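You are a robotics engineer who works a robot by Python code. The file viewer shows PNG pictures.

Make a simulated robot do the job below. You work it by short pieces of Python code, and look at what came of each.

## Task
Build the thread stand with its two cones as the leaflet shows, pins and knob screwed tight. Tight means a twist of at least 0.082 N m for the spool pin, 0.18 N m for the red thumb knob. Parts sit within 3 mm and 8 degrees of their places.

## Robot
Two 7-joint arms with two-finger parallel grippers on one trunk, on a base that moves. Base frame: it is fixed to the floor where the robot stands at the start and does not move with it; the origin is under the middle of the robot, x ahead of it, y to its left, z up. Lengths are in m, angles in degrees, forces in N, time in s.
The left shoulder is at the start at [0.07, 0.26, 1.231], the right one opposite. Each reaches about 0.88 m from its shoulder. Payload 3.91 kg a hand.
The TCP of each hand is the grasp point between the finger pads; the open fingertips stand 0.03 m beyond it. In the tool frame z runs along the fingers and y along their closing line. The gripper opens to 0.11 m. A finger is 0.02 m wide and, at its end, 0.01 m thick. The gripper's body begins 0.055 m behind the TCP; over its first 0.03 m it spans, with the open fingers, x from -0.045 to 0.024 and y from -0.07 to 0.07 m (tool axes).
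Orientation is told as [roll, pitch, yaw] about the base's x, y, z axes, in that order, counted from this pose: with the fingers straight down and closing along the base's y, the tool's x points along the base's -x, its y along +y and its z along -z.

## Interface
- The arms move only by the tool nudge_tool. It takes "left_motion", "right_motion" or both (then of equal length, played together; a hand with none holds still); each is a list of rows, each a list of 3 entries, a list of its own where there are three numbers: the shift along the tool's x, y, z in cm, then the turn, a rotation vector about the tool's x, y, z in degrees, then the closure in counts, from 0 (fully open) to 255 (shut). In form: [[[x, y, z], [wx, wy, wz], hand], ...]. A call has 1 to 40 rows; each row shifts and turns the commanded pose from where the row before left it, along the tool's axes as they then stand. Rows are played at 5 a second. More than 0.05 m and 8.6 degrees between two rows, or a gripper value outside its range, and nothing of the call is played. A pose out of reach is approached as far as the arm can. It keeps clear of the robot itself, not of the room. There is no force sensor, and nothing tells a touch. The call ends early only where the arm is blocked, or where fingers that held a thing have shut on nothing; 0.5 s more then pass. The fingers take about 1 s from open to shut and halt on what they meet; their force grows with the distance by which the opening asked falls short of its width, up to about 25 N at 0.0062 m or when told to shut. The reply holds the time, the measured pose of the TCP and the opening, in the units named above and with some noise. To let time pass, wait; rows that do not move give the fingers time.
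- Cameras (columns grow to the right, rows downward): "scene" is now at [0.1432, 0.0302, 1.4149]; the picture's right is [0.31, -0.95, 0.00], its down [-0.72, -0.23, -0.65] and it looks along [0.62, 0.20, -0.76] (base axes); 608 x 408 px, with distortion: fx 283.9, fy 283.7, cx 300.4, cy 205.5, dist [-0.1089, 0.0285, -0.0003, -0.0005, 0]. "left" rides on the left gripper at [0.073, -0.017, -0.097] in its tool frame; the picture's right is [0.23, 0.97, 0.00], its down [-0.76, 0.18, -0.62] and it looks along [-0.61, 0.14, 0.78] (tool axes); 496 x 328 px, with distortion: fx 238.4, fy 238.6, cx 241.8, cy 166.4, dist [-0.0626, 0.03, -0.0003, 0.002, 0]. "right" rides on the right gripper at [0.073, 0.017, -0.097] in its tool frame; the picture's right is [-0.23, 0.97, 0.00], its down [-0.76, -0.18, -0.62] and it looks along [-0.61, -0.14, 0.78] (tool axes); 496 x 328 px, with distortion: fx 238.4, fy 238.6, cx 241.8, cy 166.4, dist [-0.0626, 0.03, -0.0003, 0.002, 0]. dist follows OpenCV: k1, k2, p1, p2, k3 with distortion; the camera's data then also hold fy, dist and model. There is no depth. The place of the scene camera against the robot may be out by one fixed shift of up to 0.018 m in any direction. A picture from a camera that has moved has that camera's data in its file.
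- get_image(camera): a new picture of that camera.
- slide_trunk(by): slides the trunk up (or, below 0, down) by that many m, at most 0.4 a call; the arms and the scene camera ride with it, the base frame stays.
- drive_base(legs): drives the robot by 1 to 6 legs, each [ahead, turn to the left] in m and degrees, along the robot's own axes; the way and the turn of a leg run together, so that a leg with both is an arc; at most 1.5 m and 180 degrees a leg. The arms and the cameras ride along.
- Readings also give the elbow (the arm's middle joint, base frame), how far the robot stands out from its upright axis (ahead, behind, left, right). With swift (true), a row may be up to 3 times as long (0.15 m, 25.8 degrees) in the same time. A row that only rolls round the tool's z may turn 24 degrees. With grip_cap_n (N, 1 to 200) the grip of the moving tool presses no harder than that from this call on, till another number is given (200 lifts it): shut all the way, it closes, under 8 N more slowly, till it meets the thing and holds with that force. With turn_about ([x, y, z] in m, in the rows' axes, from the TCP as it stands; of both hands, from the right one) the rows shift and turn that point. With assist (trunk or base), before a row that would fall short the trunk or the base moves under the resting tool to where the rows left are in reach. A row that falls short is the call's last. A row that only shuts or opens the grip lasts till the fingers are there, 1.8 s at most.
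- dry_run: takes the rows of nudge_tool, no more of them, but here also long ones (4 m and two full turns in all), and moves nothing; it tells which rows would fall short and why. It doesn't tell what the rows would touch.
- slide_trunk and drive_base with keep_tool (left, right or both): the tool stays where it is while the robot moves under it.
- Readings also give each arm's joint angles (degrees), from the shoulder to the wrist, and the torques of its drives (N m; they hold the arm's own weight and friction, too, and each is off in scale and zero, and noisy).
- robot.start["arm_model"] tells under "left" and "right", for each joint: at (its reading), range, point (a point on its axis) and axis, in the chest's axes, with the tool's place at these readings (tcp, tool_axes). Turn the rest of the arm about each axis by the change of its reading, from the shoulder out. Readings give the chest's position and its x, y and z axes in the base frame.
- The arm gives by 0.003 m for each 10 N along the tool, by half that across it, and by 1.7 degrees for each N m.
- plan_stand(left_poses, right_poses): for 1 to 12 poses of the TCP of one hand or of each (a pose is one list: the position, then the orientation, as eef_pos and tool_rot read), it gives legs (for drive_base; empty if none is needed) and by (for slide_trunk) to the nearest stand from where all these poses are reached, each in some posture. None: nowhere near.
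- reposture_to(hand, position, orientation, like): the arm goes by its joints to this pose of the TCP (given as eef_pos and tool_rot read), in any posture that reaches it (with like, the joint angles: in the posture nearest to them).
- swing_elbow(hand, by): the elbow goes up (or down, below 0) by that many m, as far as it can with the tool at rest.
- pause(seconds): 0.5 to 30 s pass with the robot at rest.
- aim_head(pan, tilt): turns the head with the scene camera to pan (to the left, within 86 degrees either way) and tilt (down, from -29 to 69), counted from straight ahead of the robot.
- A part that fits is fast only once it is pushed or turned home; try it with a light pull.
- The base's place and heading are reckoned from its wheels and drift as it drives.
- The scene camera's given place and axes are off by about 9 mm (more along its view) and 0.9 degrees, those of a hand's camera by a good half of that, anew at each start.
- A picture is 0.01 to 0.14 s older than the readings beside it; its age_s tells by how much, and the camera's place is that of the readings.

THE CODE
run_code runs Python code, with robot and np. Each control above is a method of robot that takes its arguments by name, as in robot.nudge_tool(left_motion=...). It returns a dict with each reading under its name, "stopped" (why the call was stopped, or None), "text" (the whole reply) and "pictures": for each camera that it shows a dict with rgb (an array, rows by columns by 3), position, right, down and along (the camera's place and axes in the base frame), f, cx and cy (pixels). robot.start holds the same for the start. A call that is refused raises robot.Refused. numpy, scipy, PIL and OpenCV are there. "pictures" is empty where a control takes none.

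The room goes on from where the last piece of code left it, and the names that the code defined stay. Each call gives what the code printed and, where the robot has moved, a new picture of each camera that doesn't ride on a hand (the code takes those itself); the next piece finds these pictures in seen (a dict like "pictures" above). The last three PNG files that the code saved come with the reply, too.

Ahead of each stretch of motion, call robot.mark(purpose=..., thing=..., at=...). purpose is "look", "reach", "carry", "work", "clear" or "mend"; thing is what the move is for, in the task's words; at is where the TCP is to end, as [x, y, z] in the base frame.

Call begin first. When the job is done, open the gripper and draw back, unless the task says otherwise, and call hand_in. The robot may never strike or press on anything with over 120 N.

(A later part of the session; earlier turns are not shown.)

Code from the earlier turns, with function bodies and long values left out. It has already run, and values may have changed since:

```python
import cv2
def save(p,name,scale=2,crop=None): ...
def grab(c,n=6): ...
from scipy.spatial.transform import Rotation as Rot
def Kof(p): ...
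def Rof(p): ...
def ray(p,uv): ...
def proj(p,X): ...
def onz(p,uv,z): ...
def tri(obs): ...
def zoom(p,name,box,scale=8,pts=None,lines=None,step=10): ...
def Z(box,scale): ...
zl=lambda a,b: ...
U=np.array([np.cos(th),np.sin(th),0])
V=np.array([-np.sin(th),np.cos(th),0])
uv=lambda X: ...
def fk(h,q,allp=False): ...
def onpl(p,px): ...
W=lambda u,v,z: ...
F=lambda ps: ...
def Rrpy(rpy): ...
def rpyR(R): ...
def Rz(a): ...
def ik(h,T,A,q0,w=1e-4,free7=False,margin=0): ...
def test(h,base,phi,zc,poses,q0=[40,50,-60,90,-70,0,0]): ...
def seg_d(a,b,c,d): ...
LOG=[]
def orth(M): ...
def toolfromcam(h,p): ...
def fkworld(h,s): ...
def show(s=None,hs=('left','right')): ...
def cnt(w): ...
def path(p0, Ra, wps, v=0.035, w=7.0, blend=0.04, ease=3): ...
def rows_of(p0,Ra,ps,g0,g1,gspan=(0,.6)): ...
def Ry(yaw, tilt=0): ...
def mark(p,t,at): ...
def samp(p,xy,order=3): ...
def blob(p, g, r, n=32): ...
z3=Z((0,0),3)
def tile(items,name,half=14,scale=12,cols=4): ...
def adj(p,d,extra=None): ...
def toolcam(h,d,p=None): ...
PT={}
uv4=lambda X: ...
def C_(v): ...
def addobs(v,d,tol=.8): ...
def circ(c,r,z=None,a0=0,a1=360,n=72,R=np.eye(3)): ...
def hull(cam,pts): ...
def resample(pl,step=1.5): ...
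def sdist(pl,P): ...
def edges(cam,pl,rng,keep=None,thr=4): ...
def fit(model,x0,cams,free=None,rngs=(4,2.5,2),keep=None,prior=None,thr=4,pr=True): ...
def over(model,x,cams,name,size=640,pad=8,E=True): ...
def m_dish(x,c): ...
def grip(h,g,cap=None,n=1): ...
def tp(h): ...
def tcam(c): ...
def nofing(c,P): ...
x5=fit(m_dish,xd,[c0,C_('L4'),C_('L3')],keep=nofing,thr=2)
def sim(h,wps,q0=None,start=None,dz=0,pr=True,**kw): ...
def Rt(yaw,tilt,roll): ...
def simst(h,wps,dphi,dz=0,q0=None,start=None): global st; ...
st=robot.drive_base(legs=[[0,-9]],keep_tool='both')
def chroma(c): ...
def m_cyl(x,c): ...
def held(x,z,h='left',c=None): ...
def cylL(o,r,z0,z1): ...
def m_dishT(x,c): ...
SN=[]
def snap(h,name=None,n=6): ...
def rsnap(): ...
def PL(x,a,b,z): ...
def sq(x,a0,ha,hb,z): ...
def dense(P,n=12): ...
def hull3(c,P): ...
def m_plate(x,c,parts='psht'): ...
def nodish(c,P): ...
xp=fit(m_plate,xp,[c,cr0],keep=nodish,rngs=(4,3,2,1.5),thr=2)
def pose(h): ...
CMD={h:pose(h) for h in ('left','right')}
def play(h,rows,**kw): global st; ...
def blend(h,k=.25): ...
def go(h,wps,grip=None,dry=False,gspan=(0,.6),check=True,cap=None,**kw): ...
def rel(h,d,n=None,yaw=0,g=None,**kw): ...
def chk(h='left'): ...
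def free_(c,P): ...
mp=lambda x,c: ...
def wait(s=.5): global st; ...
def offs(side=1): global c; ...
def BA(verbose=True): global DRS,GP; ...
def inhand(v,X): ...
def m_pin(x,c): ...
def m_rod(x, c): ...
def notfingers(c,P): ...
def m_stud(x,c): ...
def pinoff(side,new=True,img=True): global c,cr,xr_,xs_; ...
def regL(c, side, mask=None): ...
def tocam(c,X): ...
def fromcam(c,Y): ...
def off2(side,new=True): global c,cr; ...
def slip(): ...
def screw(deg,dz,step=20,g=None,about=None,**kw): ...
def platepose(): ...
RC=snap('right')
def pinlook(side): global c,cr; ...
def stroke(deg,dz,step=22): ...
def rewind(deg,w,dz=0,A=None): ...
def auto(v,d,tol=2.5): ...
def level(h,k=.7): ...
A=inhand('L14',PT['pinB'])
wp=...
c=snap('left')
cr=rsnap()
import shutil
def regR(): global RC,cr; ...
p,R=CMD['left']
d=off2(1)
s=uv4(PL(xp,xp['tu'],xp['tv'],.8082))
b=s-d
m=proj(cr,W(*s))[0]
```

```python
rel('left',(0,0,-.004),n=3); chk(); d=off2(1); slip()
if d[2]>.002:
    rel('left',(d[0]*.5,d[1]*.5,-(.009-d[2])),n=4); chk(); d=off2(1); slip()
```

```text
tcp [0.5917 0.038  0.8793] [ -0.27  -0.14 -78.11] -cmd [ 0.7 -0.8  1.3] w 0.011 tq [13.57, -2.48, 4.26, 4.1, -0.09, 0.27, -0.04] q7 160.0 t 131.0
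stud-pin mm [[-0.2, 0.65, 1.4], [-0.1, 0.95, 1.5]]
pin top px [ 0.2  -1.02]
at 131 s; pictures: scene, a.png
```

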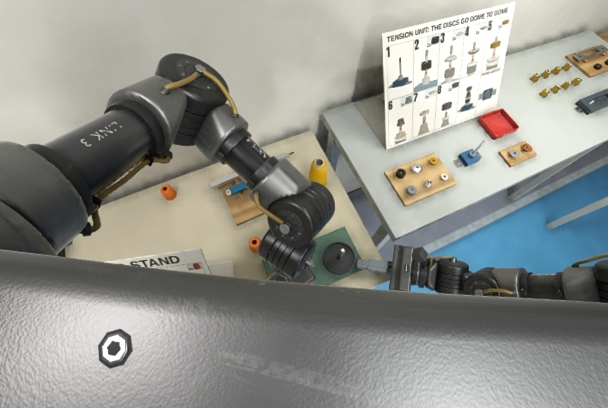

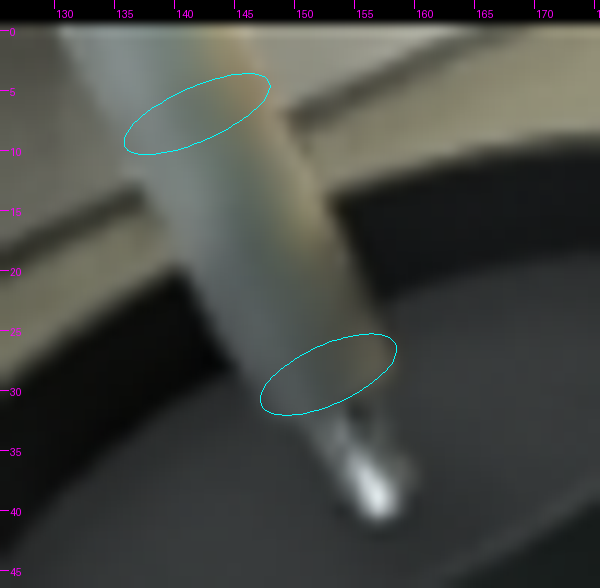

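```python
rel('left',(0,.0003,-.003),n=3); chk(); d=off2(1); slip()
if d[2]>.0035:
    rel('left',(d[0]*.4,d[1]*.4,-(.0085-d[2])),n=3); chk(); d=off2(1); slip()
```

```text
tcp [0.5922 0.0385 0.8735] [ -0.35  -0.22 -78.04] -cmd [ 1.2 -0.6 -1.5] w 0.011 tq [14.14, -2.36, 4.75, 4.86, -0.28, 0.11, 0.24] q7 159.1 t 131.9
stud-pin mm [[-0.5, 0.35, 5.5], [-0.4, 0.45, 5.3]]
pin top px [ 0.12 -1.01]
tcp [0.5911 0.0384 0.8735] [ -0.23  -0.2  -78.  ] -cmd [ 0.3 -0.8  1.6] w 0.0111 tq [12.82, -2.2, 3.5, 3.47, -0.18, 0.26, 0.12] q7 158.9 t 132.9
stud-pin mm [[-0.1, 0.45, 7.2], [-0.0, 0.55, 7.0]]
pin top px [-0.06 -1.04]
at 133 s; pictures: scene, a.png
```

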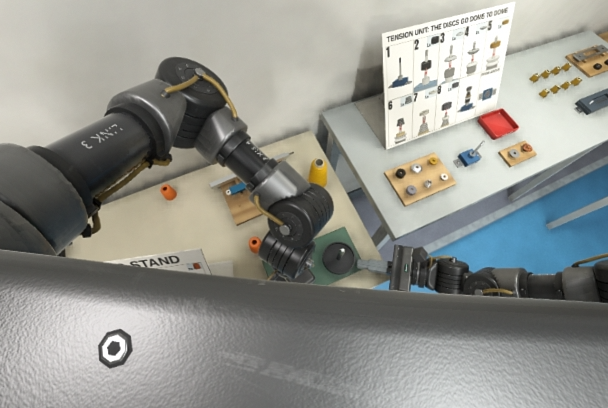

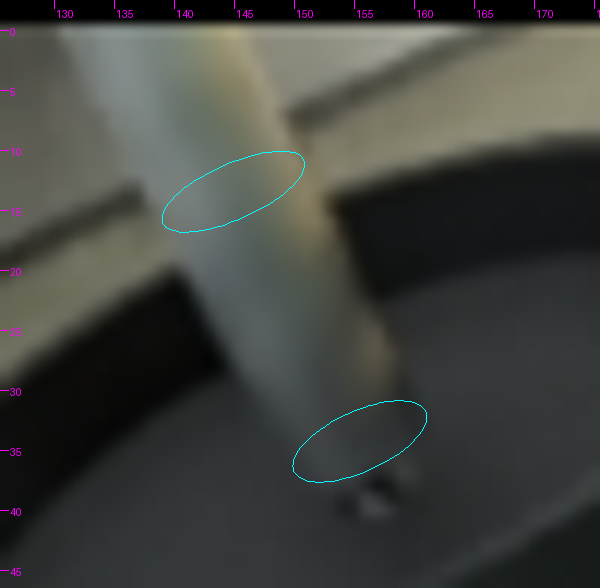

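```python
mark('work','spool pin',W(.591,.039,.868))
A=pinlook(1)
screw(326,.0016,step=22); chk(); A=pinlook(1); y=platepose(); show(hs=['left'])
```

```text
stud in hand mm [ -1.1   0.3 -64.4] [ -1.1   0.2 -64.3] top px [238.6 173.6] 6.0 top above stud top 70.6 miss [-0. -0.]
tcp [0.5921 0.0386 0.8716] [  0.01  -0.12 -44.13] -cmd [ 1.3 -0.6  1.3] w 0.011 tq [12.76, -2.27, 3.81, 4.28, -0.22, 0.46, 0.12] q7 -164.6 t 136.5
stud in hand mm [ -1.    0.5 -63.5] [ -1.2   0.7 -63.9] top px [239. 175.] 6.7 top above stud top 70.6 miss [-0.1 -0.2]
plate moved mm/deg 0.1 -0.1 -0.02
t 136.5 stopped None
left uvz [0.592  0.0386 0.8717] rot [-0.1, 0.0, -26.2] w 0.011 
  q [70.3, -7.4, -131.0, 114.4, -61.9, -33.2, -164.6] tq [12.76, -2.27, 3.81, 4.28, -0.22, 0.46, 0.12] elb [0.804 0.077 1.238]
at 136 s; pictures: scene, a.png, b.png
```

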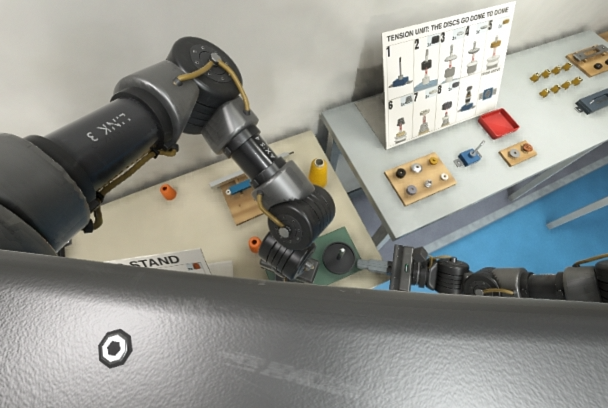

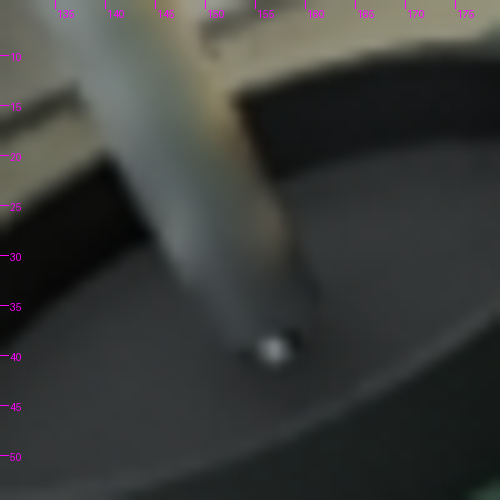

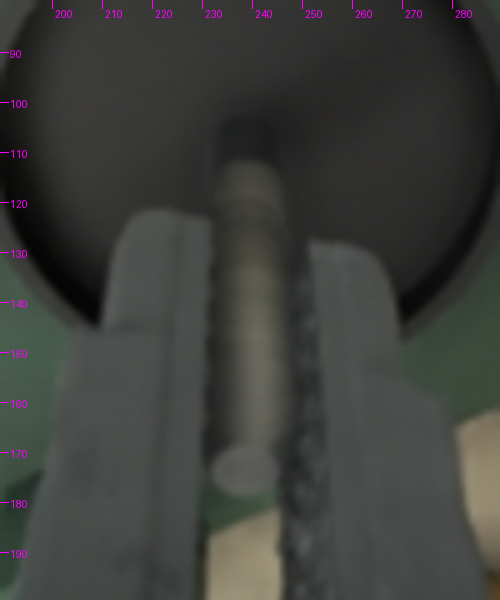

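```python
def pinlook(side):
    global c,cr,HT
    c=snap('left'); cr=rsnap(); ct=tcam(c)
    a,b=regL(c,side); A=uv4(fromcam(ct,tocam(c,a))); B=uv4(fromcam(ct,tocam(c,b)))
    g,r=blob(c,proj(ct,W(A[0],A[1],A[2]+HT-.0005))[0],5.9); o,d=ray(c,g); t=((a-o)[:2]@d[:2])/(d[:2]@d[:2]); T=o+t*d; HT=T[2]-a[2]
    print('stud in hand mm',A*1000,B*1000,'top px',g.round(1),round(r,1),'top above stud top %.1f'%(HT*1000),'miss',(uv4(T-a)*1000)[:2])
    m=proj(cr,PL(xp,xp['tu'],side*xp['tv'],.80))[0]; zoom(cr,'a.png',(m[0]-25,m[1]-30,m[0]+25,m[1]+20),8,step=5)
    return A
HT=.0697
rewind(326,.022,dz=-.001); chk(); A=pinlook(1)
for k in range(3):
    h0=HT
    if h0>.0702 or np.abs(A[:2]).max()>.002: print('look first'); break
    stroke(326,.0011)
    if st['left_joint torques'][6]<-.08: print('tight?'); A=pinlook(1); break
    rewind(326,.022); chk(); A=pinlook(1)
    if h0-HT<.0005: print('no progress'); break
y=platepose()
```

```text
tcp [0.5911 0.0383 0.8737] [ -0.1   -0.08 -77.8 ] -cmd [ 0.3 -1.   2.4] w 0.022 tq [14.36, -3.07, 4.28, 4.61, -0.29, 0.12, 0.0] q7 158.5 t 140.3
stud in hand mm [ -0.8   0.6 -64.6] [ -0.9   0.4 -64.5] top px [238.9 173. ] 5.9 top above stud top 70.0 miss [-0.2 -0.1]
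tcp [0.5915 0.0389 0.8718] [ -0.01  -0.08 -44.2 ] -cmd [ 0.7 -0.3  1.6] w 0.0113 tq [12.44, -2.07, 3.28, 3.38, 0.09, 0.04, 0.0] q7 -165.6 t 144.4
tcp [0.5918 0.0393 0.8704] [ -0.18  -0.03 -77.5 ] -cmd [0.9 0.1 0.1] w 0.0219 tq [12.71, -2.07, 4.85, 4.73, -0.21, 0.29, 0.1] q7 157.9 t 148.5
stud in hand mm [ -0.6  -0.  -61.6] [ -0.7  -0.1 -61.4] top px [237.5 175.4] 6.0 top above stud top 69.0 miss [-0.2 -0.1]
tcp [0.5916 0.0393 0.8693] [ -0.02  -0.08 -44.05] -cmd [0.8 0.1 0.2] w 0.0111 tq [12.01, -2.54, 3.14, 6.13, 0.24, 0.88, 0.13] q7 -165.2 t 152.6
tcp [0.5917 0.0383 0.8679] [ -0.2   -0.28 -77.25] -cmd [ 0.8 -0.9 -1.2] w 0.0221 tq [13.28, -3.24, 4.76, 5.04, -0.25, 0.22, 0.08] q7 157.4 t 156.4
stud in hand mm [ -1.1  -0.  -59.6] [ -1.1  -0.2 -59.6] top px [237.9 176.3] 6.0 top above stud top 67.9 miss [-0. -0.]
tcp [0.5919 0.0392 0.8668] [  0.01  -0.09 -43.66] -cmd [ 1.1 -0.  -1.2] w 0.0109 tq [13.67, -2.48, 4.75, 4.87, -0.12, 0.52, 0.16] q7 -165.9 t 160.3
tcp [0.592  0.0393 0.8673] [ -0.33   0.01 -77.29] -cmd [ 1.2  0.1 -0.7] w 0.0222 tq [12.87, -1.83, 4.61, 4.96, -0.34, 0.33, 0.0] q7 157.3 t 164.0
stud in hand mm [ -0.9  -0.1 -59.1] [  1.1  -0.7 -59.2] top px [237.4 175.7] 6.1 top above stud top 67.2 miss [-0.1 -0. ]
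plate moved mm/deg -0.4 -0.3 0.02
at 164 s; pictures: scene, a.png
```

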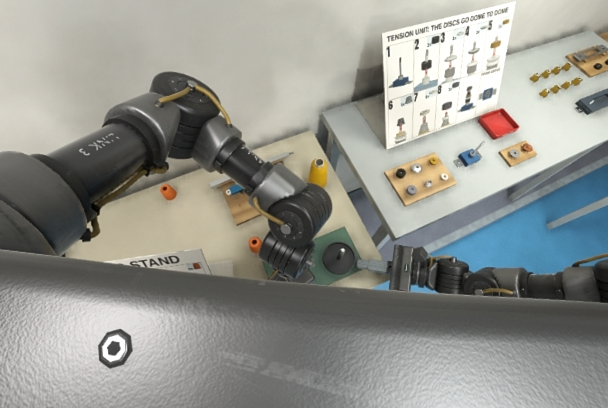

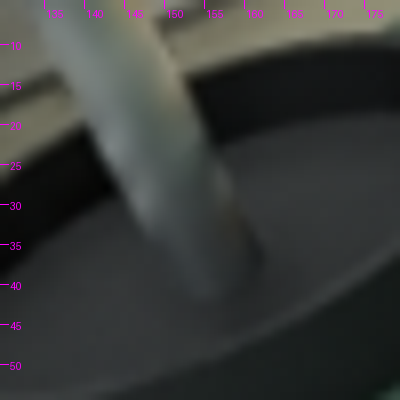

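```python
stroke(150,.0006); A=pinlook(1)
screw(80,.0003,step=20); chk(); A=pinlook(1); y=platepose()
```

```text
tcp [0.5913 0.0393 0.868 ] [ -0.03  -0.11 132.66] -cmd [0.5 0.1 0.6] w 0.0112 tq [14.39, -3.13, 5.22, 4.93, 0.17, -0.08, 0.12] q7 9.6 t 166.3
stud in hand mm [  1.   -0.  -59.1] [  0.   -0.2 -59. ] top px [238.4 176.9] 6.0 top above stud top 65.7 miss [-0.3 -0.4]
tcp [0.5909 0.0401 0.8675] [-0.13  0.07 52.53] -cmd [0.1 0.9 0.4] w 0.0113 tq [12.05, -2.3, 4.68, 5.27, 0.77, 0.61, -0.05] q7 -70.3 t 167.4
stud in hand mm [  0.4   0.8 -58.4] [ -0.2   0.5 -58.4] top px [238.5 176.6] 6.0 top above stud top 65.5 miss [ 0.3 -0.1]
plate moved mm/deg -0.8 -0.2 -0.0
at 167 s; pictures: scene, a.png
```

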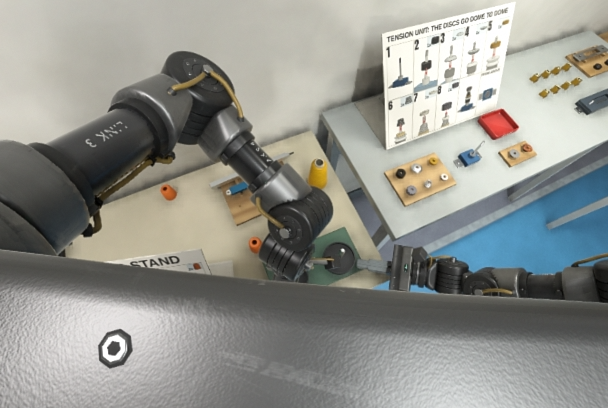

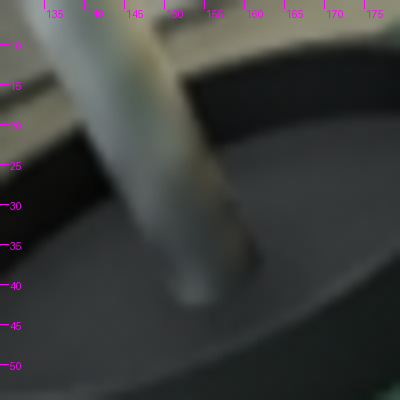

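```python
screw(46,.0001,step=23); chk(); A=pinlook(1)
screw(46,.0001,step=23); chk(); A=pinlook(1); y=platepose()
t7=[s['left_joint torques'][6] for s in LOG if s['left_gripper_width']>.02]; print(np.mean(t7),np.std(t7))
```

```text
tcp [0.5897 0.0387 0.8656] [-0.12  0.16  6.36] -cmd [-1.1 -0.5 -1.4] w 0.0112 tq [13.77, -2.79, 4.1, 5.49, -0.54, 0.35, 0.1] q7 -116.9 t 168.3
stud in hand mm [  1.7   0.8 -58.4] [  1.6   0.3 -58.5] top px [237.8 178.9] 6.0 top above stud top 66.0 miss [ 0.1 -0.4]
tcp [0.5911 0.0394 0.8662] [ -0.02   0.02 -39.35] -cmd [ 0.3  0.2 -0.7] w 0.0112 tq [13.4, -2.71, 3.65, 5.03, -0.39, 0.46, -0.04] q7 -161.3 t 169.0
stud in hand mm [  0.4   0.5 -57.8] [  0.3   0.7 -58.3] top px [238.3 179.5] 6.5 top above stud top 67.1 miss [-0.2 -0.3]
plate moved mm/deg -0.3 -0.2 -0.03
0.08275 0.06406978617101824
at 169 s; pictures: scene, a.png
```

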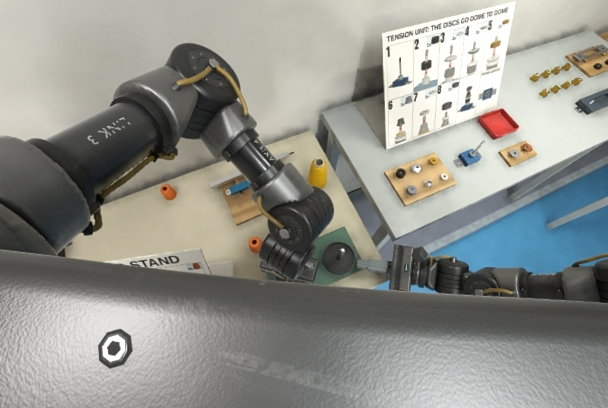

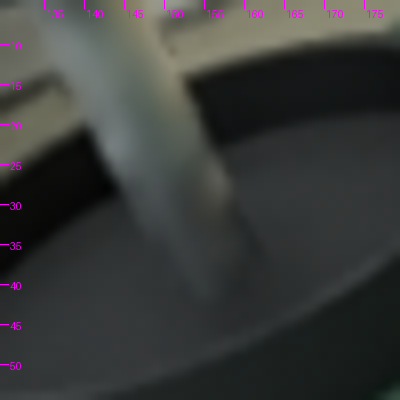

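```python
T=[]
for k in range(4):
    screw(2,0,step=1); T.append(st['left_joint torques'][6])
for k in range(3):
    wait(); T.append(st['left_joint torques'][6])
print(T,np.mean(T)-.083); chk(); A=pinlook(1); zoom(c,'b.png',(190,80,290,200),5)
```

```text
[-0.03, -0.05, -0.03, -0.05, 0.01, 0.03, -0.02] -0.10300000000000001
tcp [0.5908 0.0405 0.8664] [  0.02  -0.06 -47.6 ] -cmd [ 0.   1.3 -0.5] w 0.0113 tq [12.86, -1.82, 3.92, 4.98, -0.01, 0.48, -0.02] q7 -169.0 t 173.1
stud in hand mm [  0.5   0.5 -57.9] [  0.2   0.7 -58.4] top px [238.  179.3] 5.9 top above stud top 66.8 miss [-0.3 -0.4]
at 173 s; pictures: scene, a.png, b.png
```

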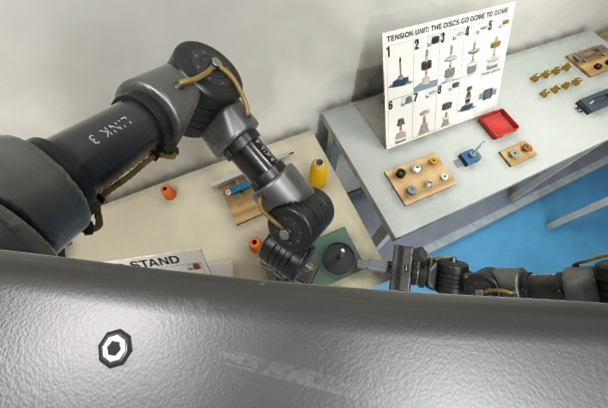

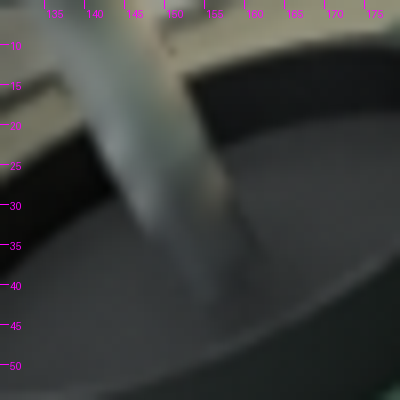

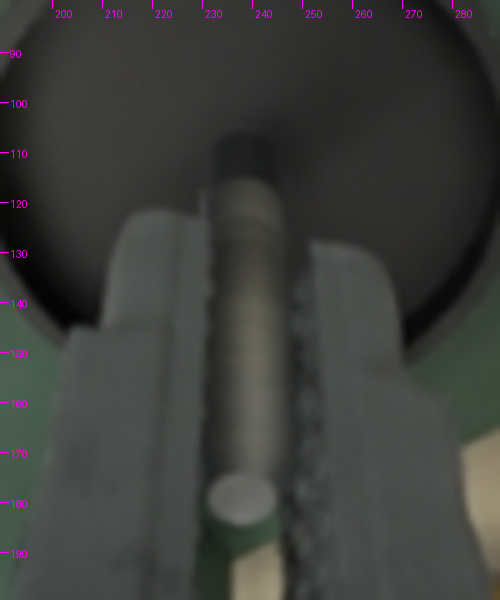

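```python
rewind(140,.022,dz=-.0005); chk(); A=pinlook(1)
T=[]
stroke(60,0,step=15); T.append(st['left_joint torques'][6])
for k in range(3):
    screw(10,0,step=4); T.append(st['left_joint torques'][6])
print(T,np.mean(T)-.083); chk(); A=pinlook(1); y=platepose()
```

```text
tcp [0.5898 0.0408 0.8668] [ 0.1   0.12 92.45] -cmd [-1.   1.6 -0.6] w 0.0222 tq [13.65, -2.82, 4.8, 4.57, -0.28, 0.14, 0.12] q7 -32.2 t 175.3
stud in hand mm [  0.3  -0.7 -59.4] [ -0.2  -1.1 -59.5] top px [237.2 174.7] 5.9 top above stud top 65.5 miss [-0. -0.]
tcp [0.5907 0.0392 0.8663] [ 0.03 -0.02 32.51] -cmd [-0.1  0.  -1.1] w 0.0115 tq [13.56, -2.88, 4.82, 4.36, -0.1, 0.36, 0.0] q7 -90.5 t 177.4
[0.0, -0.14, 0.05, -0.08] -0.1255
tcp [0.5906 0.0396 0.8666] [-0.1  -0.01  2.67] -cmd [-0.2  0.4 -0.9] w 0.0111 tq [12.5, -2.12, 3.29, 4.92, -0.18, 0.58, -0.08] q7 -120.0 t 180.7
stud in hand mm [  0.5   0.8 -58.6] [  0.5   0.5 -59. ] top px [238.2 177.5] 6.1 top above stud top 66.2 miss [ 0.2 -0.6]
plate moved mm/deg -0.4 -0.1 -0.03
at 181 s; pictures: scene, a.png
```

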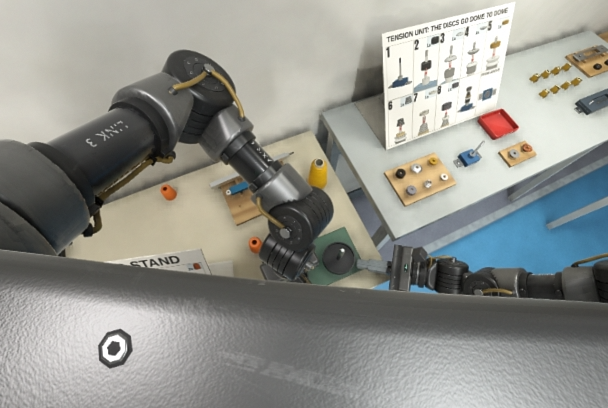

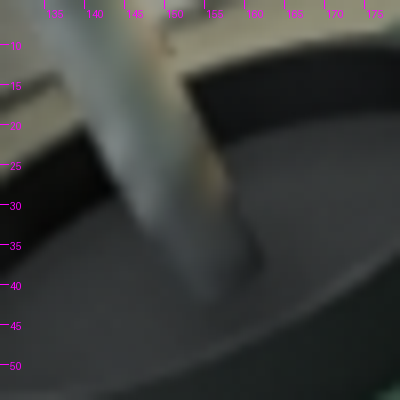

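```python
rel('left',(0,0,.003),n=2); chk(); A1=pinlook(1); assert abs(A1[2]-A[2])<.001
def m_hold(x,c):
    o=W(x['u'],x['v'],0); return [hull(c,[circ(o,x['r0'],x['z1']-x['H']),circ(o,x['r1'],x['z1'])]),proj(c,circ(o,x['rh'],x['z1']))]
xo=fit(m_hold,dict(u=.7092,v=.0916,z1=.818,H=.04,r0=.018,r1=.014,rh=.0068),[C_(v) for v in ('L5','L9')],keep=nofing)
xo2=fit(m_hold,dict(xo,u=.9582,v=.272),[C_(v) for v in ('L3','L4')],keep=nofing)
mark('clear','spool pin',W(.591,.039,.93))
grip('left',cnt(.026))
mark('reach','orange cone holder',W(.7092,.0916,.829))
wp=[(W(.591,.039,.935),Ry(25)),(W(.66,.055,.945),Ry(100)),(W(.7092,.0916,.93),Ry(138)),(W(.7092,.0916,.865),Ry(140))]
sim('left',wp+[(W(.7092,.0916,.829),Ry(140))])
```

```text
tcp [0.5906 0.0396 0.8666] [-0.04  0.    2.57] -cmd [-0.2  0.4 -3.9] w 0.0111 tq [16.34, -3.0, 6.33, 5.64, -0.33, 0.04, -0.02] q7 -120.0 t 181.2
stud in hand mm [  0.5   0.8 -58.6] [  0.5   0.5 -59. ] top px [238.2 177.5] 6.0 top above stud top 66.2 miss [ 0.2 -0.6]
{'u': 0.7094, 'v': 0.0918, 'z1': 0.8178, 'H': 0.0396, 'r0': 0.0185, 'r1': 0.0144, 'rh': 0.0062} n 194 med 0.2
{'u': 0.9587, 'v': 0.2716, 'z1': 0.8193, 'H': 0.0399, 'r0': 0.0184, 'r1': 0.0148, 'rh': 0.0064} n 315 med 0.2
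left 26 rows; q [  64.   18. -122.  106.  -56.  -34.  -16.] err 0.000 elbow [0.87 0.23 1.21] leaflet 0.10 
    min [  64.   -7. -128.  106.  -72.  -34. -118.] max [  77.   18. -119.  125.  -56.  -28.   -3.]
at 182 s; pictures: scene, a.png
```

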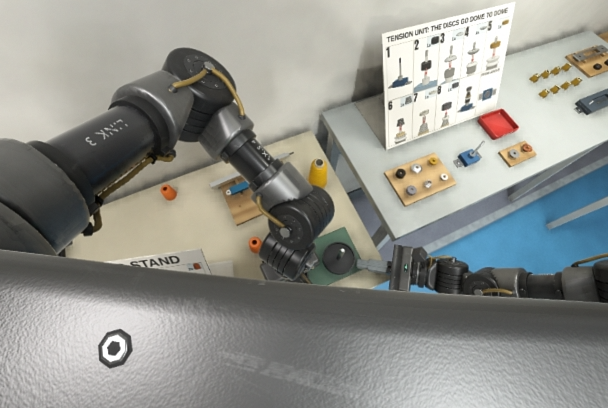

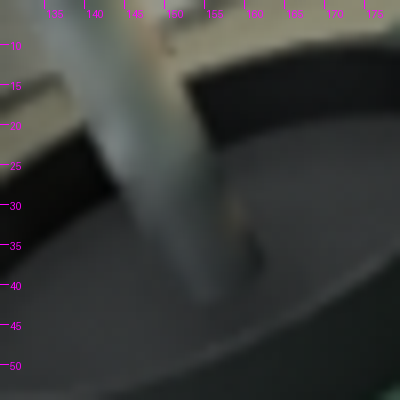

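```python
go('left',wp,grip=cnt(.052),gspan=(.3,.8),blend=.02,w=8); chk()
c=snap('left'); ct=tcam(c)
xoh=fit(m_hold,dict(xo2,u=0,v=0,z1=-.046),[ct],free=['u','v','z1'],keep=nofing,rngs=(5,3,2)); over(m_hold,xoh,[ct],'a.png')
```

```text
tcp [0.711  0.0909 0.8663] [  0.15   0.09 140.43] -cmd [ 1.3 -0.5  1. ] w 0.0533 tq [16.14, 0.33, 4.27, 3.95, -0.34, 0.2, 0.16] q7 -8.5 t 187.4
{'u': 0.0015, 'v': 0.0006, 'z1': -0.0481} n 152 med 0.32
at 187 s; pictures: scene, a.png
```

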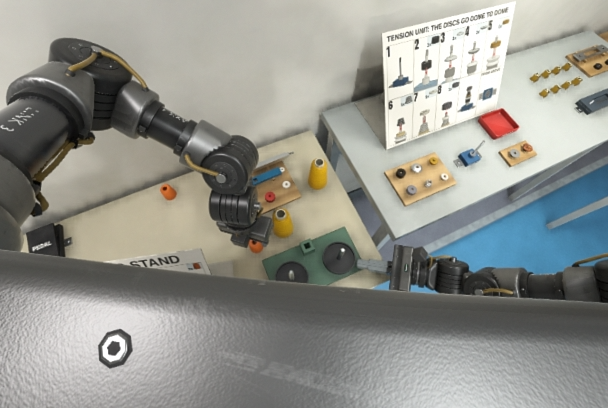

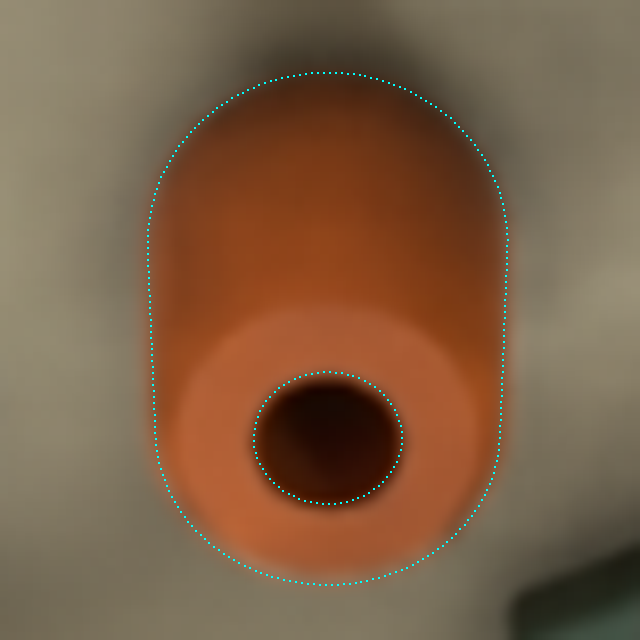

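```python
def m_hold(x,c):
    R=Rot.from_rotvec(V*x.get('a',0)*10).as_matrix(); o=W(x['u'],x['v'],x['z1']); z=R[:,2]
    return [hull(c,[circ(o-z*x['H'],x['r0'],R=R),circ(o-z*x['ch'],x['r1'],R=R),circ(o,x['r2'],R=R)]),proj(c,circ(o,x['rh'],R=R))]
xo2=fit(m_hold,dict(xo2,r1=.0155,r2=.0125,ch=.004),[C_(v) for v in ('L3','L4')],keep=nofing)
xoh=fit(m_hold,dict(xo2,u=.0015,v=.0006,z1=-.048),[ct],free=['u','v','z1'],keep=nofing,rngs=(3,2))
def tohand(x,h='left'): return uv4(CMD[h][1]@Ry(0).T@W(x['u'],x['v'],0))
e=tohand(xoh); rel('left',(e[0]*.3,e[1]*.3,-.037),n=5); grip('left',255); chk()
c=snap('left'); xoh=fit(m_hold,dict(xoh,u=0,v=0,z1=-.01,a=0),[tcam(c)],free=['u','v','z1','a'],keep=nofing,rngs=(5,3,2))
assert .028<st['left_gripper_width']<.038
mark('carry','orange cone holder',W(.589,-.09,.846))
p,R=CMD['left']
wp=[(p+[0,0,.14],R),(W(.65,0,.975),Ry(130)),(W(.5887,-.0903,.965),Ry(120)),(W(.5887,-.0903,.935),Ry(120))]
go('left',wp,blend=.02); chk()
c=snap('left'); xoh=fit(m_hold,xoh,[tcam(c)],free=['u','v','z1','a'],keep=nofing,rngs=(5,3,2)); zoom(c,'a.png',(120,20,360,220),4,step=20)
```

```text
{'u': 0.9594, 'v': 0.2714, 'z1': 0.8183, 'H': 0.0404, 'r0': 0.0185, 'r1': 0.0155, 'rh': 0.0064, 'r2': 0.0131, 'ch': 0.0042} n 310 med 0.11
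{'u': 0.0015, 'v': 0.0006, 'z1': -0.047} n 151 med 0.11
tcp [0.7089 0.0931 0.8279] [  0.1    0.19 140.4 ] -cmd [-0.3  1.6 -0.5] w 0.0329 tq [16.12, 0.62, 4.09, 3.81, -0.2, -0.03, 0.2] q7 -15.3 t 189.6
{'u': -0.0002, 'v': 0.0003, 'z1': -0.0088, 'a': 0.0003} n 134 med 0.11
tcp [ 0.5914 -0.0894  0.9327] [ -0.01  -0.   120.66] -cmd [ 2.   0.7 -1.7] w 0.0329 tq [15.03, -2.35, 6.2, 1.91, -0.24, 0.15, 0.14] q7 -4.9 t 193.1
{'u': -0.0009, 'v': 0.0001, 'z1': -0.0078, 'a': 0.0001} n 136 med 0.11
at 193 s; pictures: scene, a.png
```

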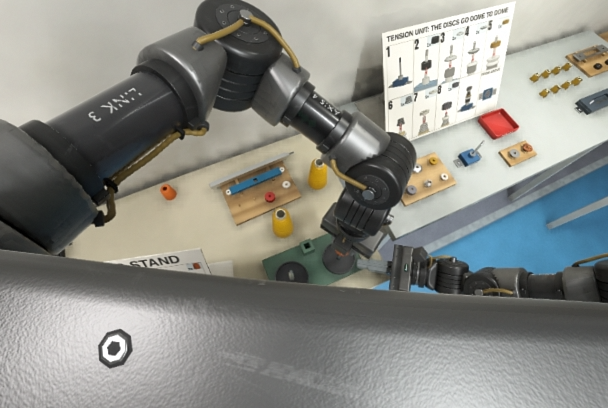

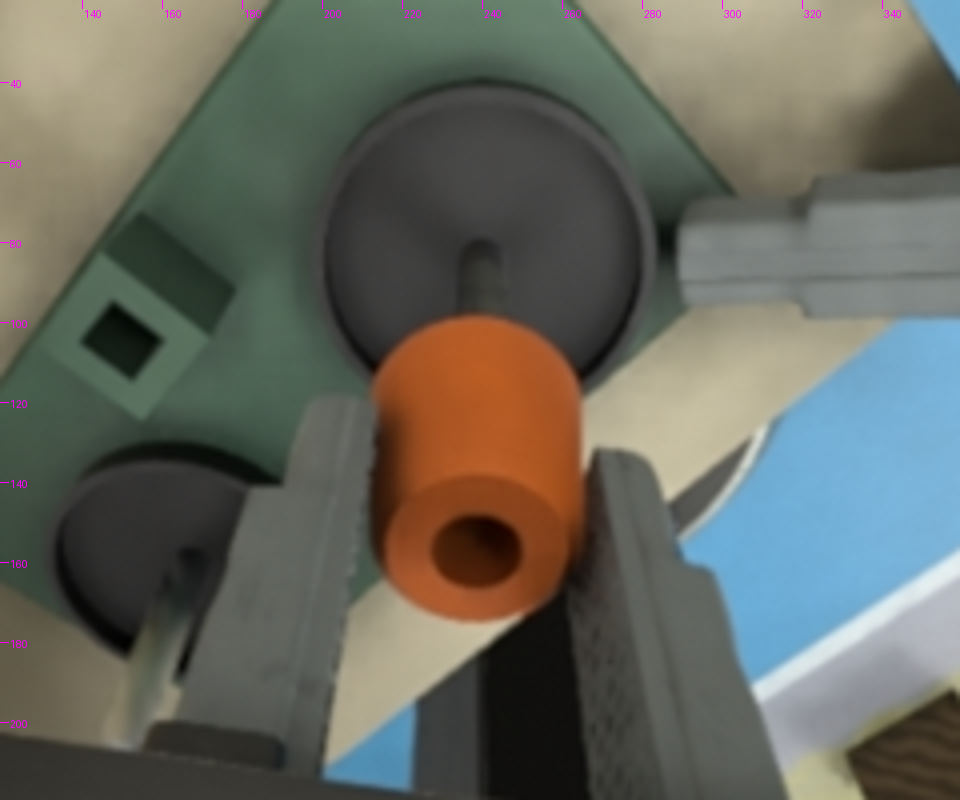

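```python
def axis_in_hand(side,top,heldpts):
    global c
    c=snap('left'); ct=tcam(c); s=uv4(PL(xp,xp['tu'],side*xp['tv'],0)); pl=hull(ct,heldpts).astype(np.float32)
    kp=lambda c_,P:nofing(c_,P)&np.array([cv2.pointPolygonTest(pl,(float(a),float(b)),True)<-2 for a,b in P])
    a=fit(m_dish,dict(x5,u=s[0],v=s[1],z0=.793,z1=.805),[c],free=['u','v','z0','z1'],keep=kp,thr=2,rngs=(4,2,1.5),pr=False)
    y=fit(mp,xp,[c],free=['u','v','z','yaw'],keep=lambda c_,P:kp(c_,P)&nodish(c_,P),thr=2,rngs=(4,2,1.5),pr=False)
    A=[uv4(fromcam(ct,tocam(c,X))) for X in (W(a['u'],a['v'],a['z1']+.0028+top),PL(y,y['tu'],side*y['tv'],y['z']+.0158+top))]
    print('target in hand mm',(np.array(A)*1000).round(1).tolist()); A=np.mean(A,0); return A
def h2w(A): return tohand(dict(u=A[0],v=A[1]))
hp=[circ([0,0,-.049],.0185),circ([0,0,-.009],.0155)]
A=axis_in_hand(-1,.066,hp); e=h2w(A); print(e)
rel('left',(e[0]*.6,e[1]*.6,A[2]+.049+.003),n=3); chk(); A=axis_in_hand(-1,.066,hp); e=h2w(A); print(e)
```

```text
target in hand mm [[1.3, 2.4, -57.8], [0.2, 2.4, -57.2]]
[-0.0025 -0.0006 -0.    ]
tcp [ 0.5888 -0.0909  0.9276] [ -0.02  -0.03 120.63] -cmd [ 1.  -0.5 -1.3] w 0.0329 tq [14.5, -2.49, 5.78, 2.51, -0.12, 0.01, 0.14] q7 -5.2 t 193.9
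target in hand mm [[0.9, -0.2, -52.9], [-0.2, -0.2, -52.3]]
[-0.      0.0004  0.    ]
at 194 s; pictures: scene
```

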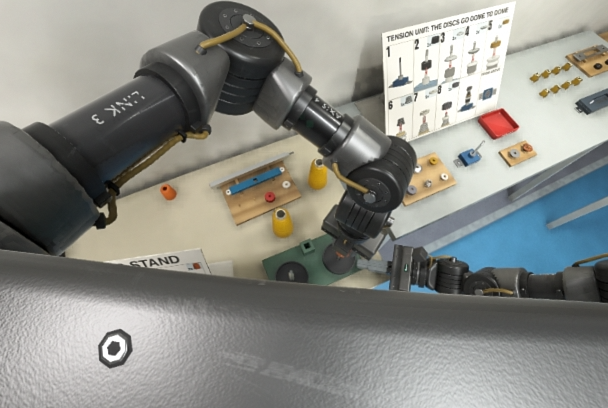

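```python
def holechk(): print('hole px',blob(c,(238,156.5),10.3)[0].round(2))
holechk()
rel('left',(0,0,-.016),n=4); chk(); A=axis_in_hand(-1,.066,hp); holechk()
if A[2]>-.040:
    e=h2w(A); rel('left',(e[0]*.3,e[1]*.3,-.035),n=6); chk(); A=axis_in_hand(-1,.066,hp)
cr=rsnap(); zoom(c,'a.png',(120,20,360,220),3,step=20); zoom(cr,'b.png',(120,0,360,160),3,step=20)
```

```text
hole px [238.67 157.45]
tcp [ 0.5877 -0.0898  0.9116] [ -0.01  -0.03 120.65] -cmd [-0.2  0.6 -1.3] w 0.0329 tq [14.52, -2.17, 5.78, 2.66, 0.0, 0.01, 0.01] q7 -6.9 t 195.1
target in hand mm [[0.0, -0.6, -37.2], [-1.0, -0.5, -37.0]]
hole px [239.02 156.63]
tcp [ 0.5893 -0.0908  0.8777] [ -0.04  -0.02 120.62] -cmd [ 1.2 -0.3 -0.3] w 0.0329 tq [15.28, -4.08, 5.61, 1.65, 0.17, -0.29, 0.04] q7 -13.1 t 196.6
target in hand mm [[0.4, 0.0, -3.4], [-0.7, 0.0, -3.1]]
at 197 s; pictures: scene, a.png, b.png
```

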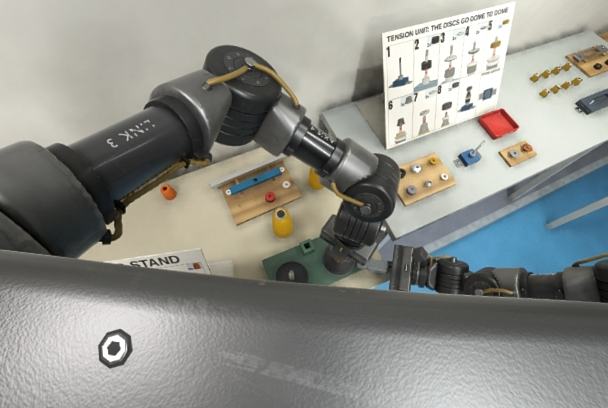

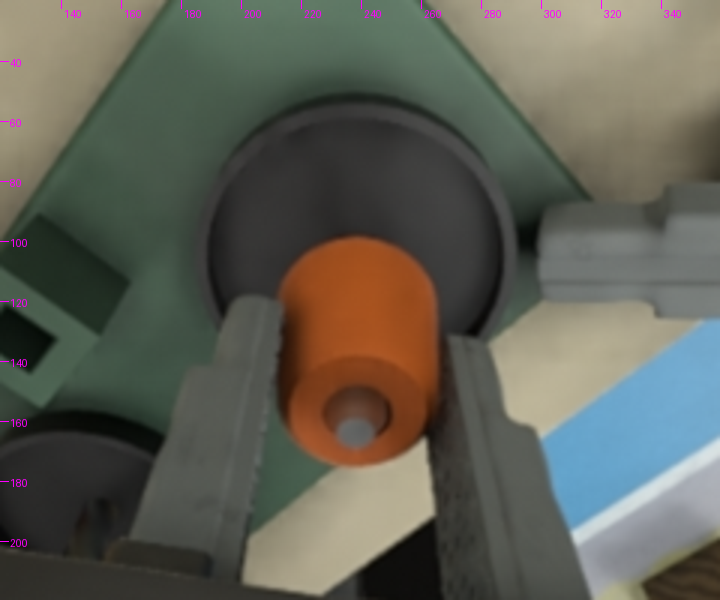

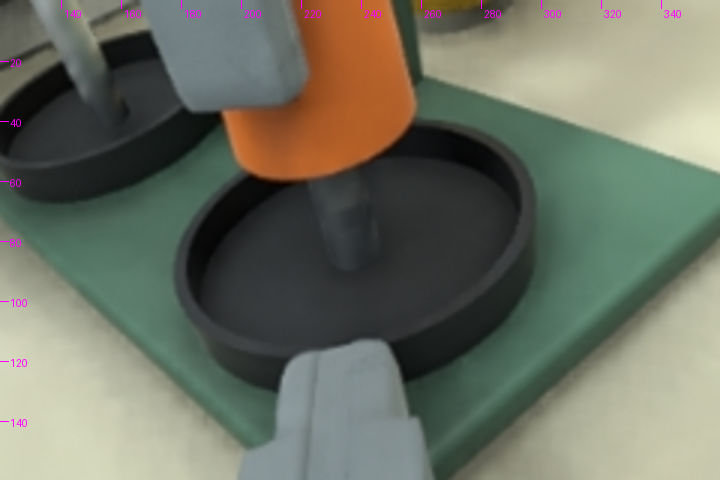

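```python
rel('left',(0,0,-.0335),n=7); chk(); A=axis_in_hand(-1,.066,hp)
cr=rsnap(); zoom(c,'a.png',(120,20,360,220),3,step=20)
zoom(cr,'b.png',(160,0,320,130),6,step=20,lines=[circ(W(.5887,-.0903,.7965),.0185)])
xoh=fit(lambda x,c_:m_hold(x,c_)[:1],dict(xoh,a=0,u=0),[tcam(c)],free=['v','z1'],keep=nofing,rngs=(5,3,2))
```

```text
tcp [ 0.5886 -0.0901  0.846 ] [ -0.12   0.04 120.63] -cmd [0.5 0.4 1.6] w 0.033 tq [14.3, -5.21, 6.26, 3.35, 0.82, -0.13, 0.1] q7 -19.7 t 198.3
target in hand mm [[0.4, -0.4, 29.0], [-0.8, -0.4, 29.0]]
{'v': -0.0001, 'z1': -0.0084} n 85 med 0.6
at 198 s; pictures: scene, a.png, b.png
```

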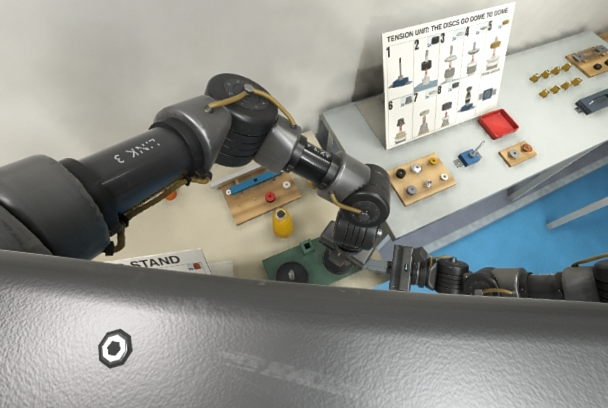

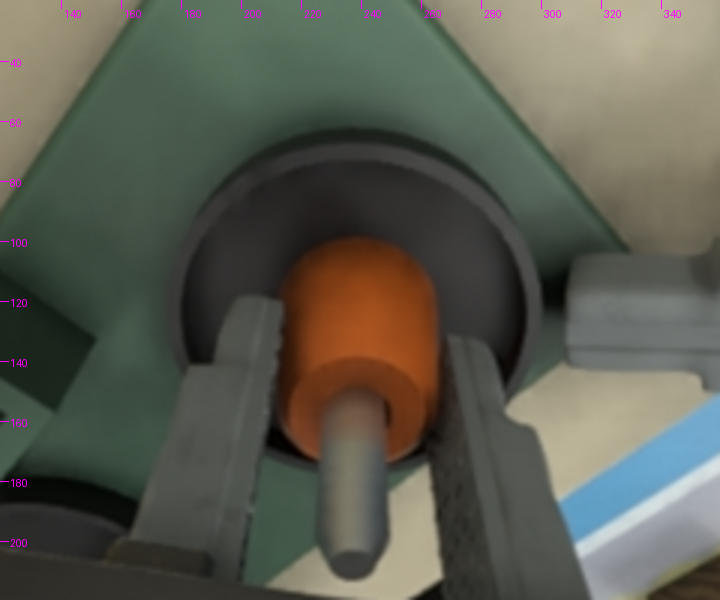

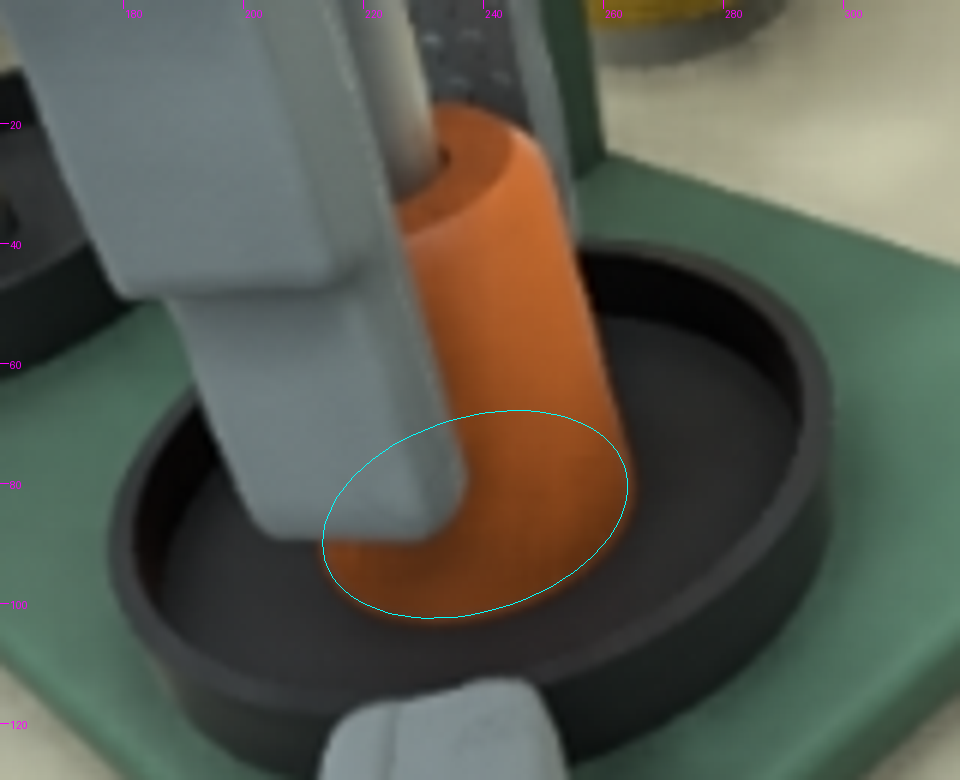

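```python
mark('work','orange cone holder',W(.589,-.09,.845))
rel('left',(0,0,-.002),n=2); chk(); A=axis_in_hand(-1,.066,hp)
mark('clear','orange cone holder',W(.589,-.09,.93))
grip('left',cnt(.046))
zoom(C_('R2'),'a.png',(190,70,290,170),7); zoom(C_('L2'),'b.png',(0,50,100,150),7)
print(uv(onz(C_('R2'),z3(668,290),0)),uv(onz(C_('R2'),z3(672,305),0)),uv(onz(C_('L2'),z3(100,235),0)))
```

```text
tcp [ 0.5884 -0.0907  0.8459] [  0.1   -0.09 120.67] -cmd [ 0.3 -0.2  3.4] w 0.033 tq [13.27, -3.89, 4.07, 1.52, 0.38, -0.31, 0.01] q7 -20.0 t 198.9
target in hand mm [[0.6, -0.2, 29.0], [-0.5, -0.1, 29.1]]
[ 1.017 -0.44   0.   ] [ 1.047 -0.451 -0.   ] [ 1.028 -0.937  0.   ]
at 200 s; pictures: scene, a.png, b.png
```

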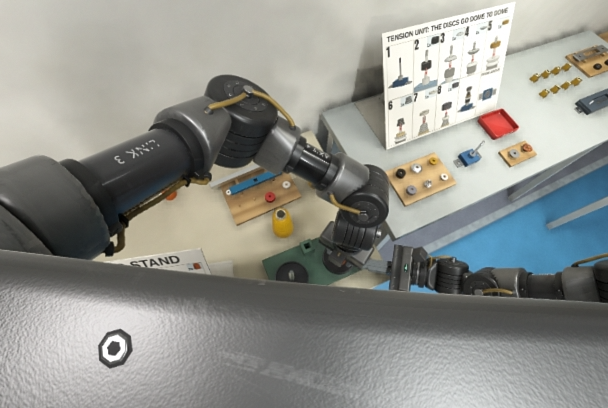

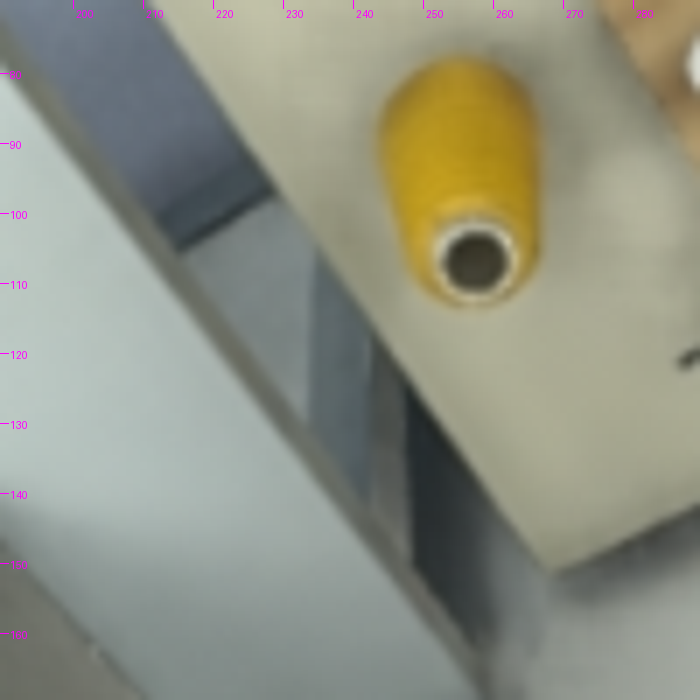

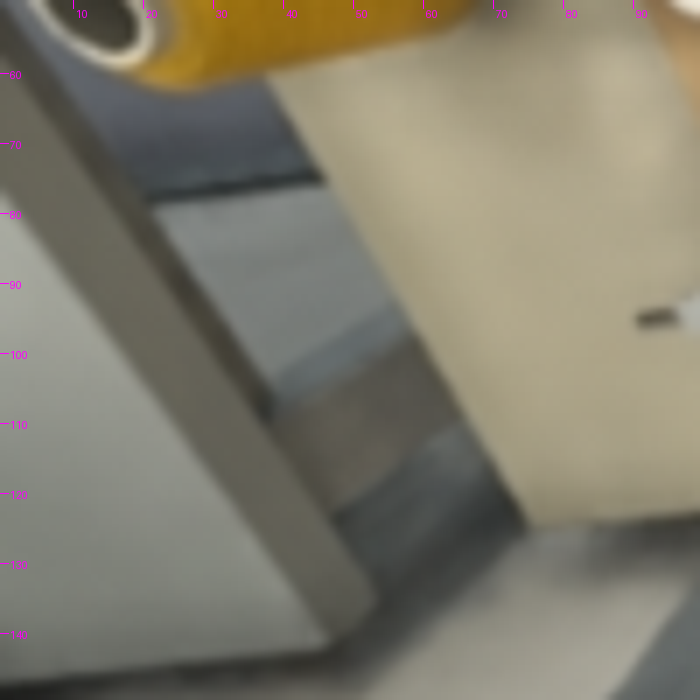

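```python
def tipat(P,R): return P-.03*R[:,2]
def wallmax(p,R):
    Q=np.array([[x,y,z] for x in (-.045,.024) for y in (-.058,.058) for z in (-.055,-.1)]+[[.1,y,z] for y in (-.04,.005) for z in (-.075,-.12)])@R.T+p
    return round(float((Q@U).max()),3)
G2=W(.9588,.2716,.7975)
for yw in (25,35):
    Rg=Ry(yw,20); pg=tipat(G2,Rg); print(yw,'wall',wallmax(pg,Rg))
    wp=[(W(.589,-.09,.935),Ry(120)),(W(.70,-.04,.965),Ry(105)),(W(.85,.10,.95),Ry(75,8)),(pg+[0,0,.085],Rg),(pg+[0,0,.04],Rg)]
    q=sim('left',wp+[(pg,Rg)]); go('left',wp+[(pg,Rg)],dry=True)
    for y2 in (10,40):
        Rp=Ry(y2,20); pp=tipat(W(.591,.039,.8155),Rp)
        sim('left',[(pg+[0,0,.1],Rg),(W(.83,.09,.97),Ry(25,20)),(W(.72,.03,.97),Rp),(pp+[0,0,.12],Rp),(pp,Rp)],q0=q,start=(pg,Rg))
```

```text
25 wall 0.995
left 25 rows; q [  76.   38. -141.   91.  -37.  -31. -161.] err 0.000 elbow [0.9  0.35 1.28] leaflet 0.20 
    min [  63.  -15. -141.   84.  -74.  -32. -161.] max [  87.   41. -111.  108.  -37.  -12.  -11.]
DRY 25 every row is in reach
left 24 rows; q [  60.  -23. -138.  102.  -84.  -36.  -90.] err 0.199 elbow [0.71 0.02 1.19] leaflet 0.15 
    min [  60.  -23. -141.   92.  -84.  -36. -161.] max [  90.   42. -128.  125.  -38.  -23.  -79.]
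left 24 rows; q [  62.  -22. -134.   96.  -81.  -24.  -71.] err 0.080 elbow [0.71 0.02 1.2 ] leaflet 0.17 
    min [  62.  -23. -141.   92.  -84.  -32. -161.] max [  90.   42. -125.  118.  -38.  -12.  -58.]
35 wall 1.003
left 24 rows; q [  75.   36. -139.   89.  -42.  -29. -150.] err 0.000 elbow [0.9  0.34 1.28] leaflet 0.20 
    min [  63.  -15. -139.   84.  -74.  -29. -150.] max [  87.   39. -111.  108.  -42.  -12.  -11.]
DRY 24 every row is in reach
left 24 rows; q [  60.  -23. -138.  102.  -84.  -36.  -90.] err 0.199 elbow [0.71 0.02 1.19] leaflet 0.15 
    min [  60.  -23. -139.   90.  -84.  -36. -149.] max [  90.   40. -128.  125.  -43.  -23.  -79.]
left 23 rows; q [  62.  -22. -134.   96.  -81.  -24.  -70.] err 0.083 elbow [0.71 0.02 1.2 ] leaflet 0.17 
    min [  62.  -23. -139.   90.  -84.  -30. -149.] max [  90.   40. -124.  118.  -43.  -12.  -58.]
at 200 s; pictures: scene
```

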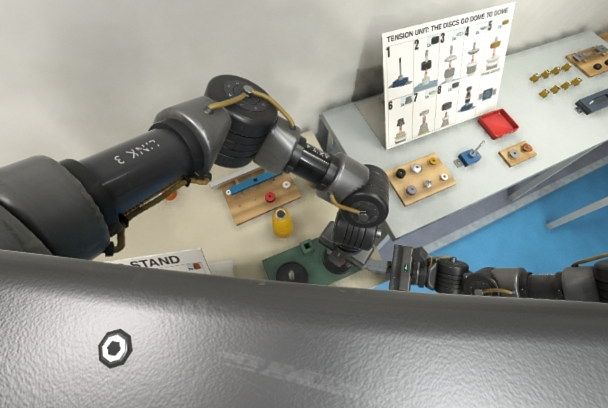

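```python
Rg=Ry(23,18); pg=tipat(G2,Rg); print('wall',wallmax(pg,Rg))
wp=[(W(.589,-.09,.935),Ry(120)),(W(.70,-.04,.965),Ry(105)),(W(.85,.10,.95),Ry(70,9)),(pg+[0,0,.085],Rg),(pg+[0,0,.04],Rg)]
q=sim('left',wp+[(pg,Rg)]); print('wall on path',max(wallmax(a,b) for a,b,_ in path(*CMD['left'],wp)))
Rp=Ry(125,18); pp=tipat(W(.591,.039,.8155),Rp)
wpc=[(pg+[0,0,.1],Rg),(W(.83,.09,.97),Ry(60,18)),(W(.72,.02,.975),Ry(100,18)),(pp+[0,0,.12],Rp),(pp+[0,0,.09],Rp)]
sim('left',wpc+[(pp,Rp)],q0=q,start=(pg,Rg))
mark('reach','orange cone holder',pg)
go('left',wp,grip=cnt(.052),blend=.025,w=8); chk(); show(hs=['left'])
c=snap('left'); xo3=fit(m_hold,dict(xo2),[c],free=['u','v','z1'],keep=nofing,rngs=(5,3,2),prior=dict(z1=(.8188,.0001))); zoom(c,'a.png',(0,0,496,240),2.5,step=20)
print(uv4(toolfromcam('left',SN[-1])[0]+.03*Rg[:,2]))
```

```text
wall 0.997
left 25 rows; q [  76.   39. -140.   91.  -35.  -29. -166.] err 0.000 elbow [0.9  0.36 1.28] leaflet 0.20 
    min [  63.  -15. -140.   84.  -74.  -30. -166.] max [  87.   43. -111.  108.  -35.  -12.  -11.]
wall on path 0.997
left 25 rows; q [  63.   -4. -121.   95.  -68.  -12.  -15.] err 0.000 elbow [0.8 0.1 1.2] leaflet 0.18 
    min [  63.   -4. -140.   92.  -78.  -30. -165.] max [  90.   43. -112.  113.  -36.    1.   -3.]
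tcp [0.9481 0.2699 0.8662] [  0.06 -17.95  23.22] -cmd [-1.6  1.4  0.1] w 0.0516 tq [15.14, 3.34, 3.72, 2.06, -0.21, -0.12, 0.04] q7 -168.5 t 204.9
t 204.9 stopped None
left uvz [0.9477 0.2702 0.8667] rot [0.0, -17.9, 41.2] w 0.0516 
  q [75.2, 46.6, -126.9, 97.8, -47.1, -33.4, -168.5] tq [15.14, 3.34, 3.72, 2.06, -0.21, -0.12, 0.04] elb [0.896 0.404 1.291]
{'u': 0.9605, 'v': 0.274, 'z1': 0.8179} n 163 med 0.1
[0.9571 0.2732 0.8371]
at 205 s; pictures: scene, a.png
```

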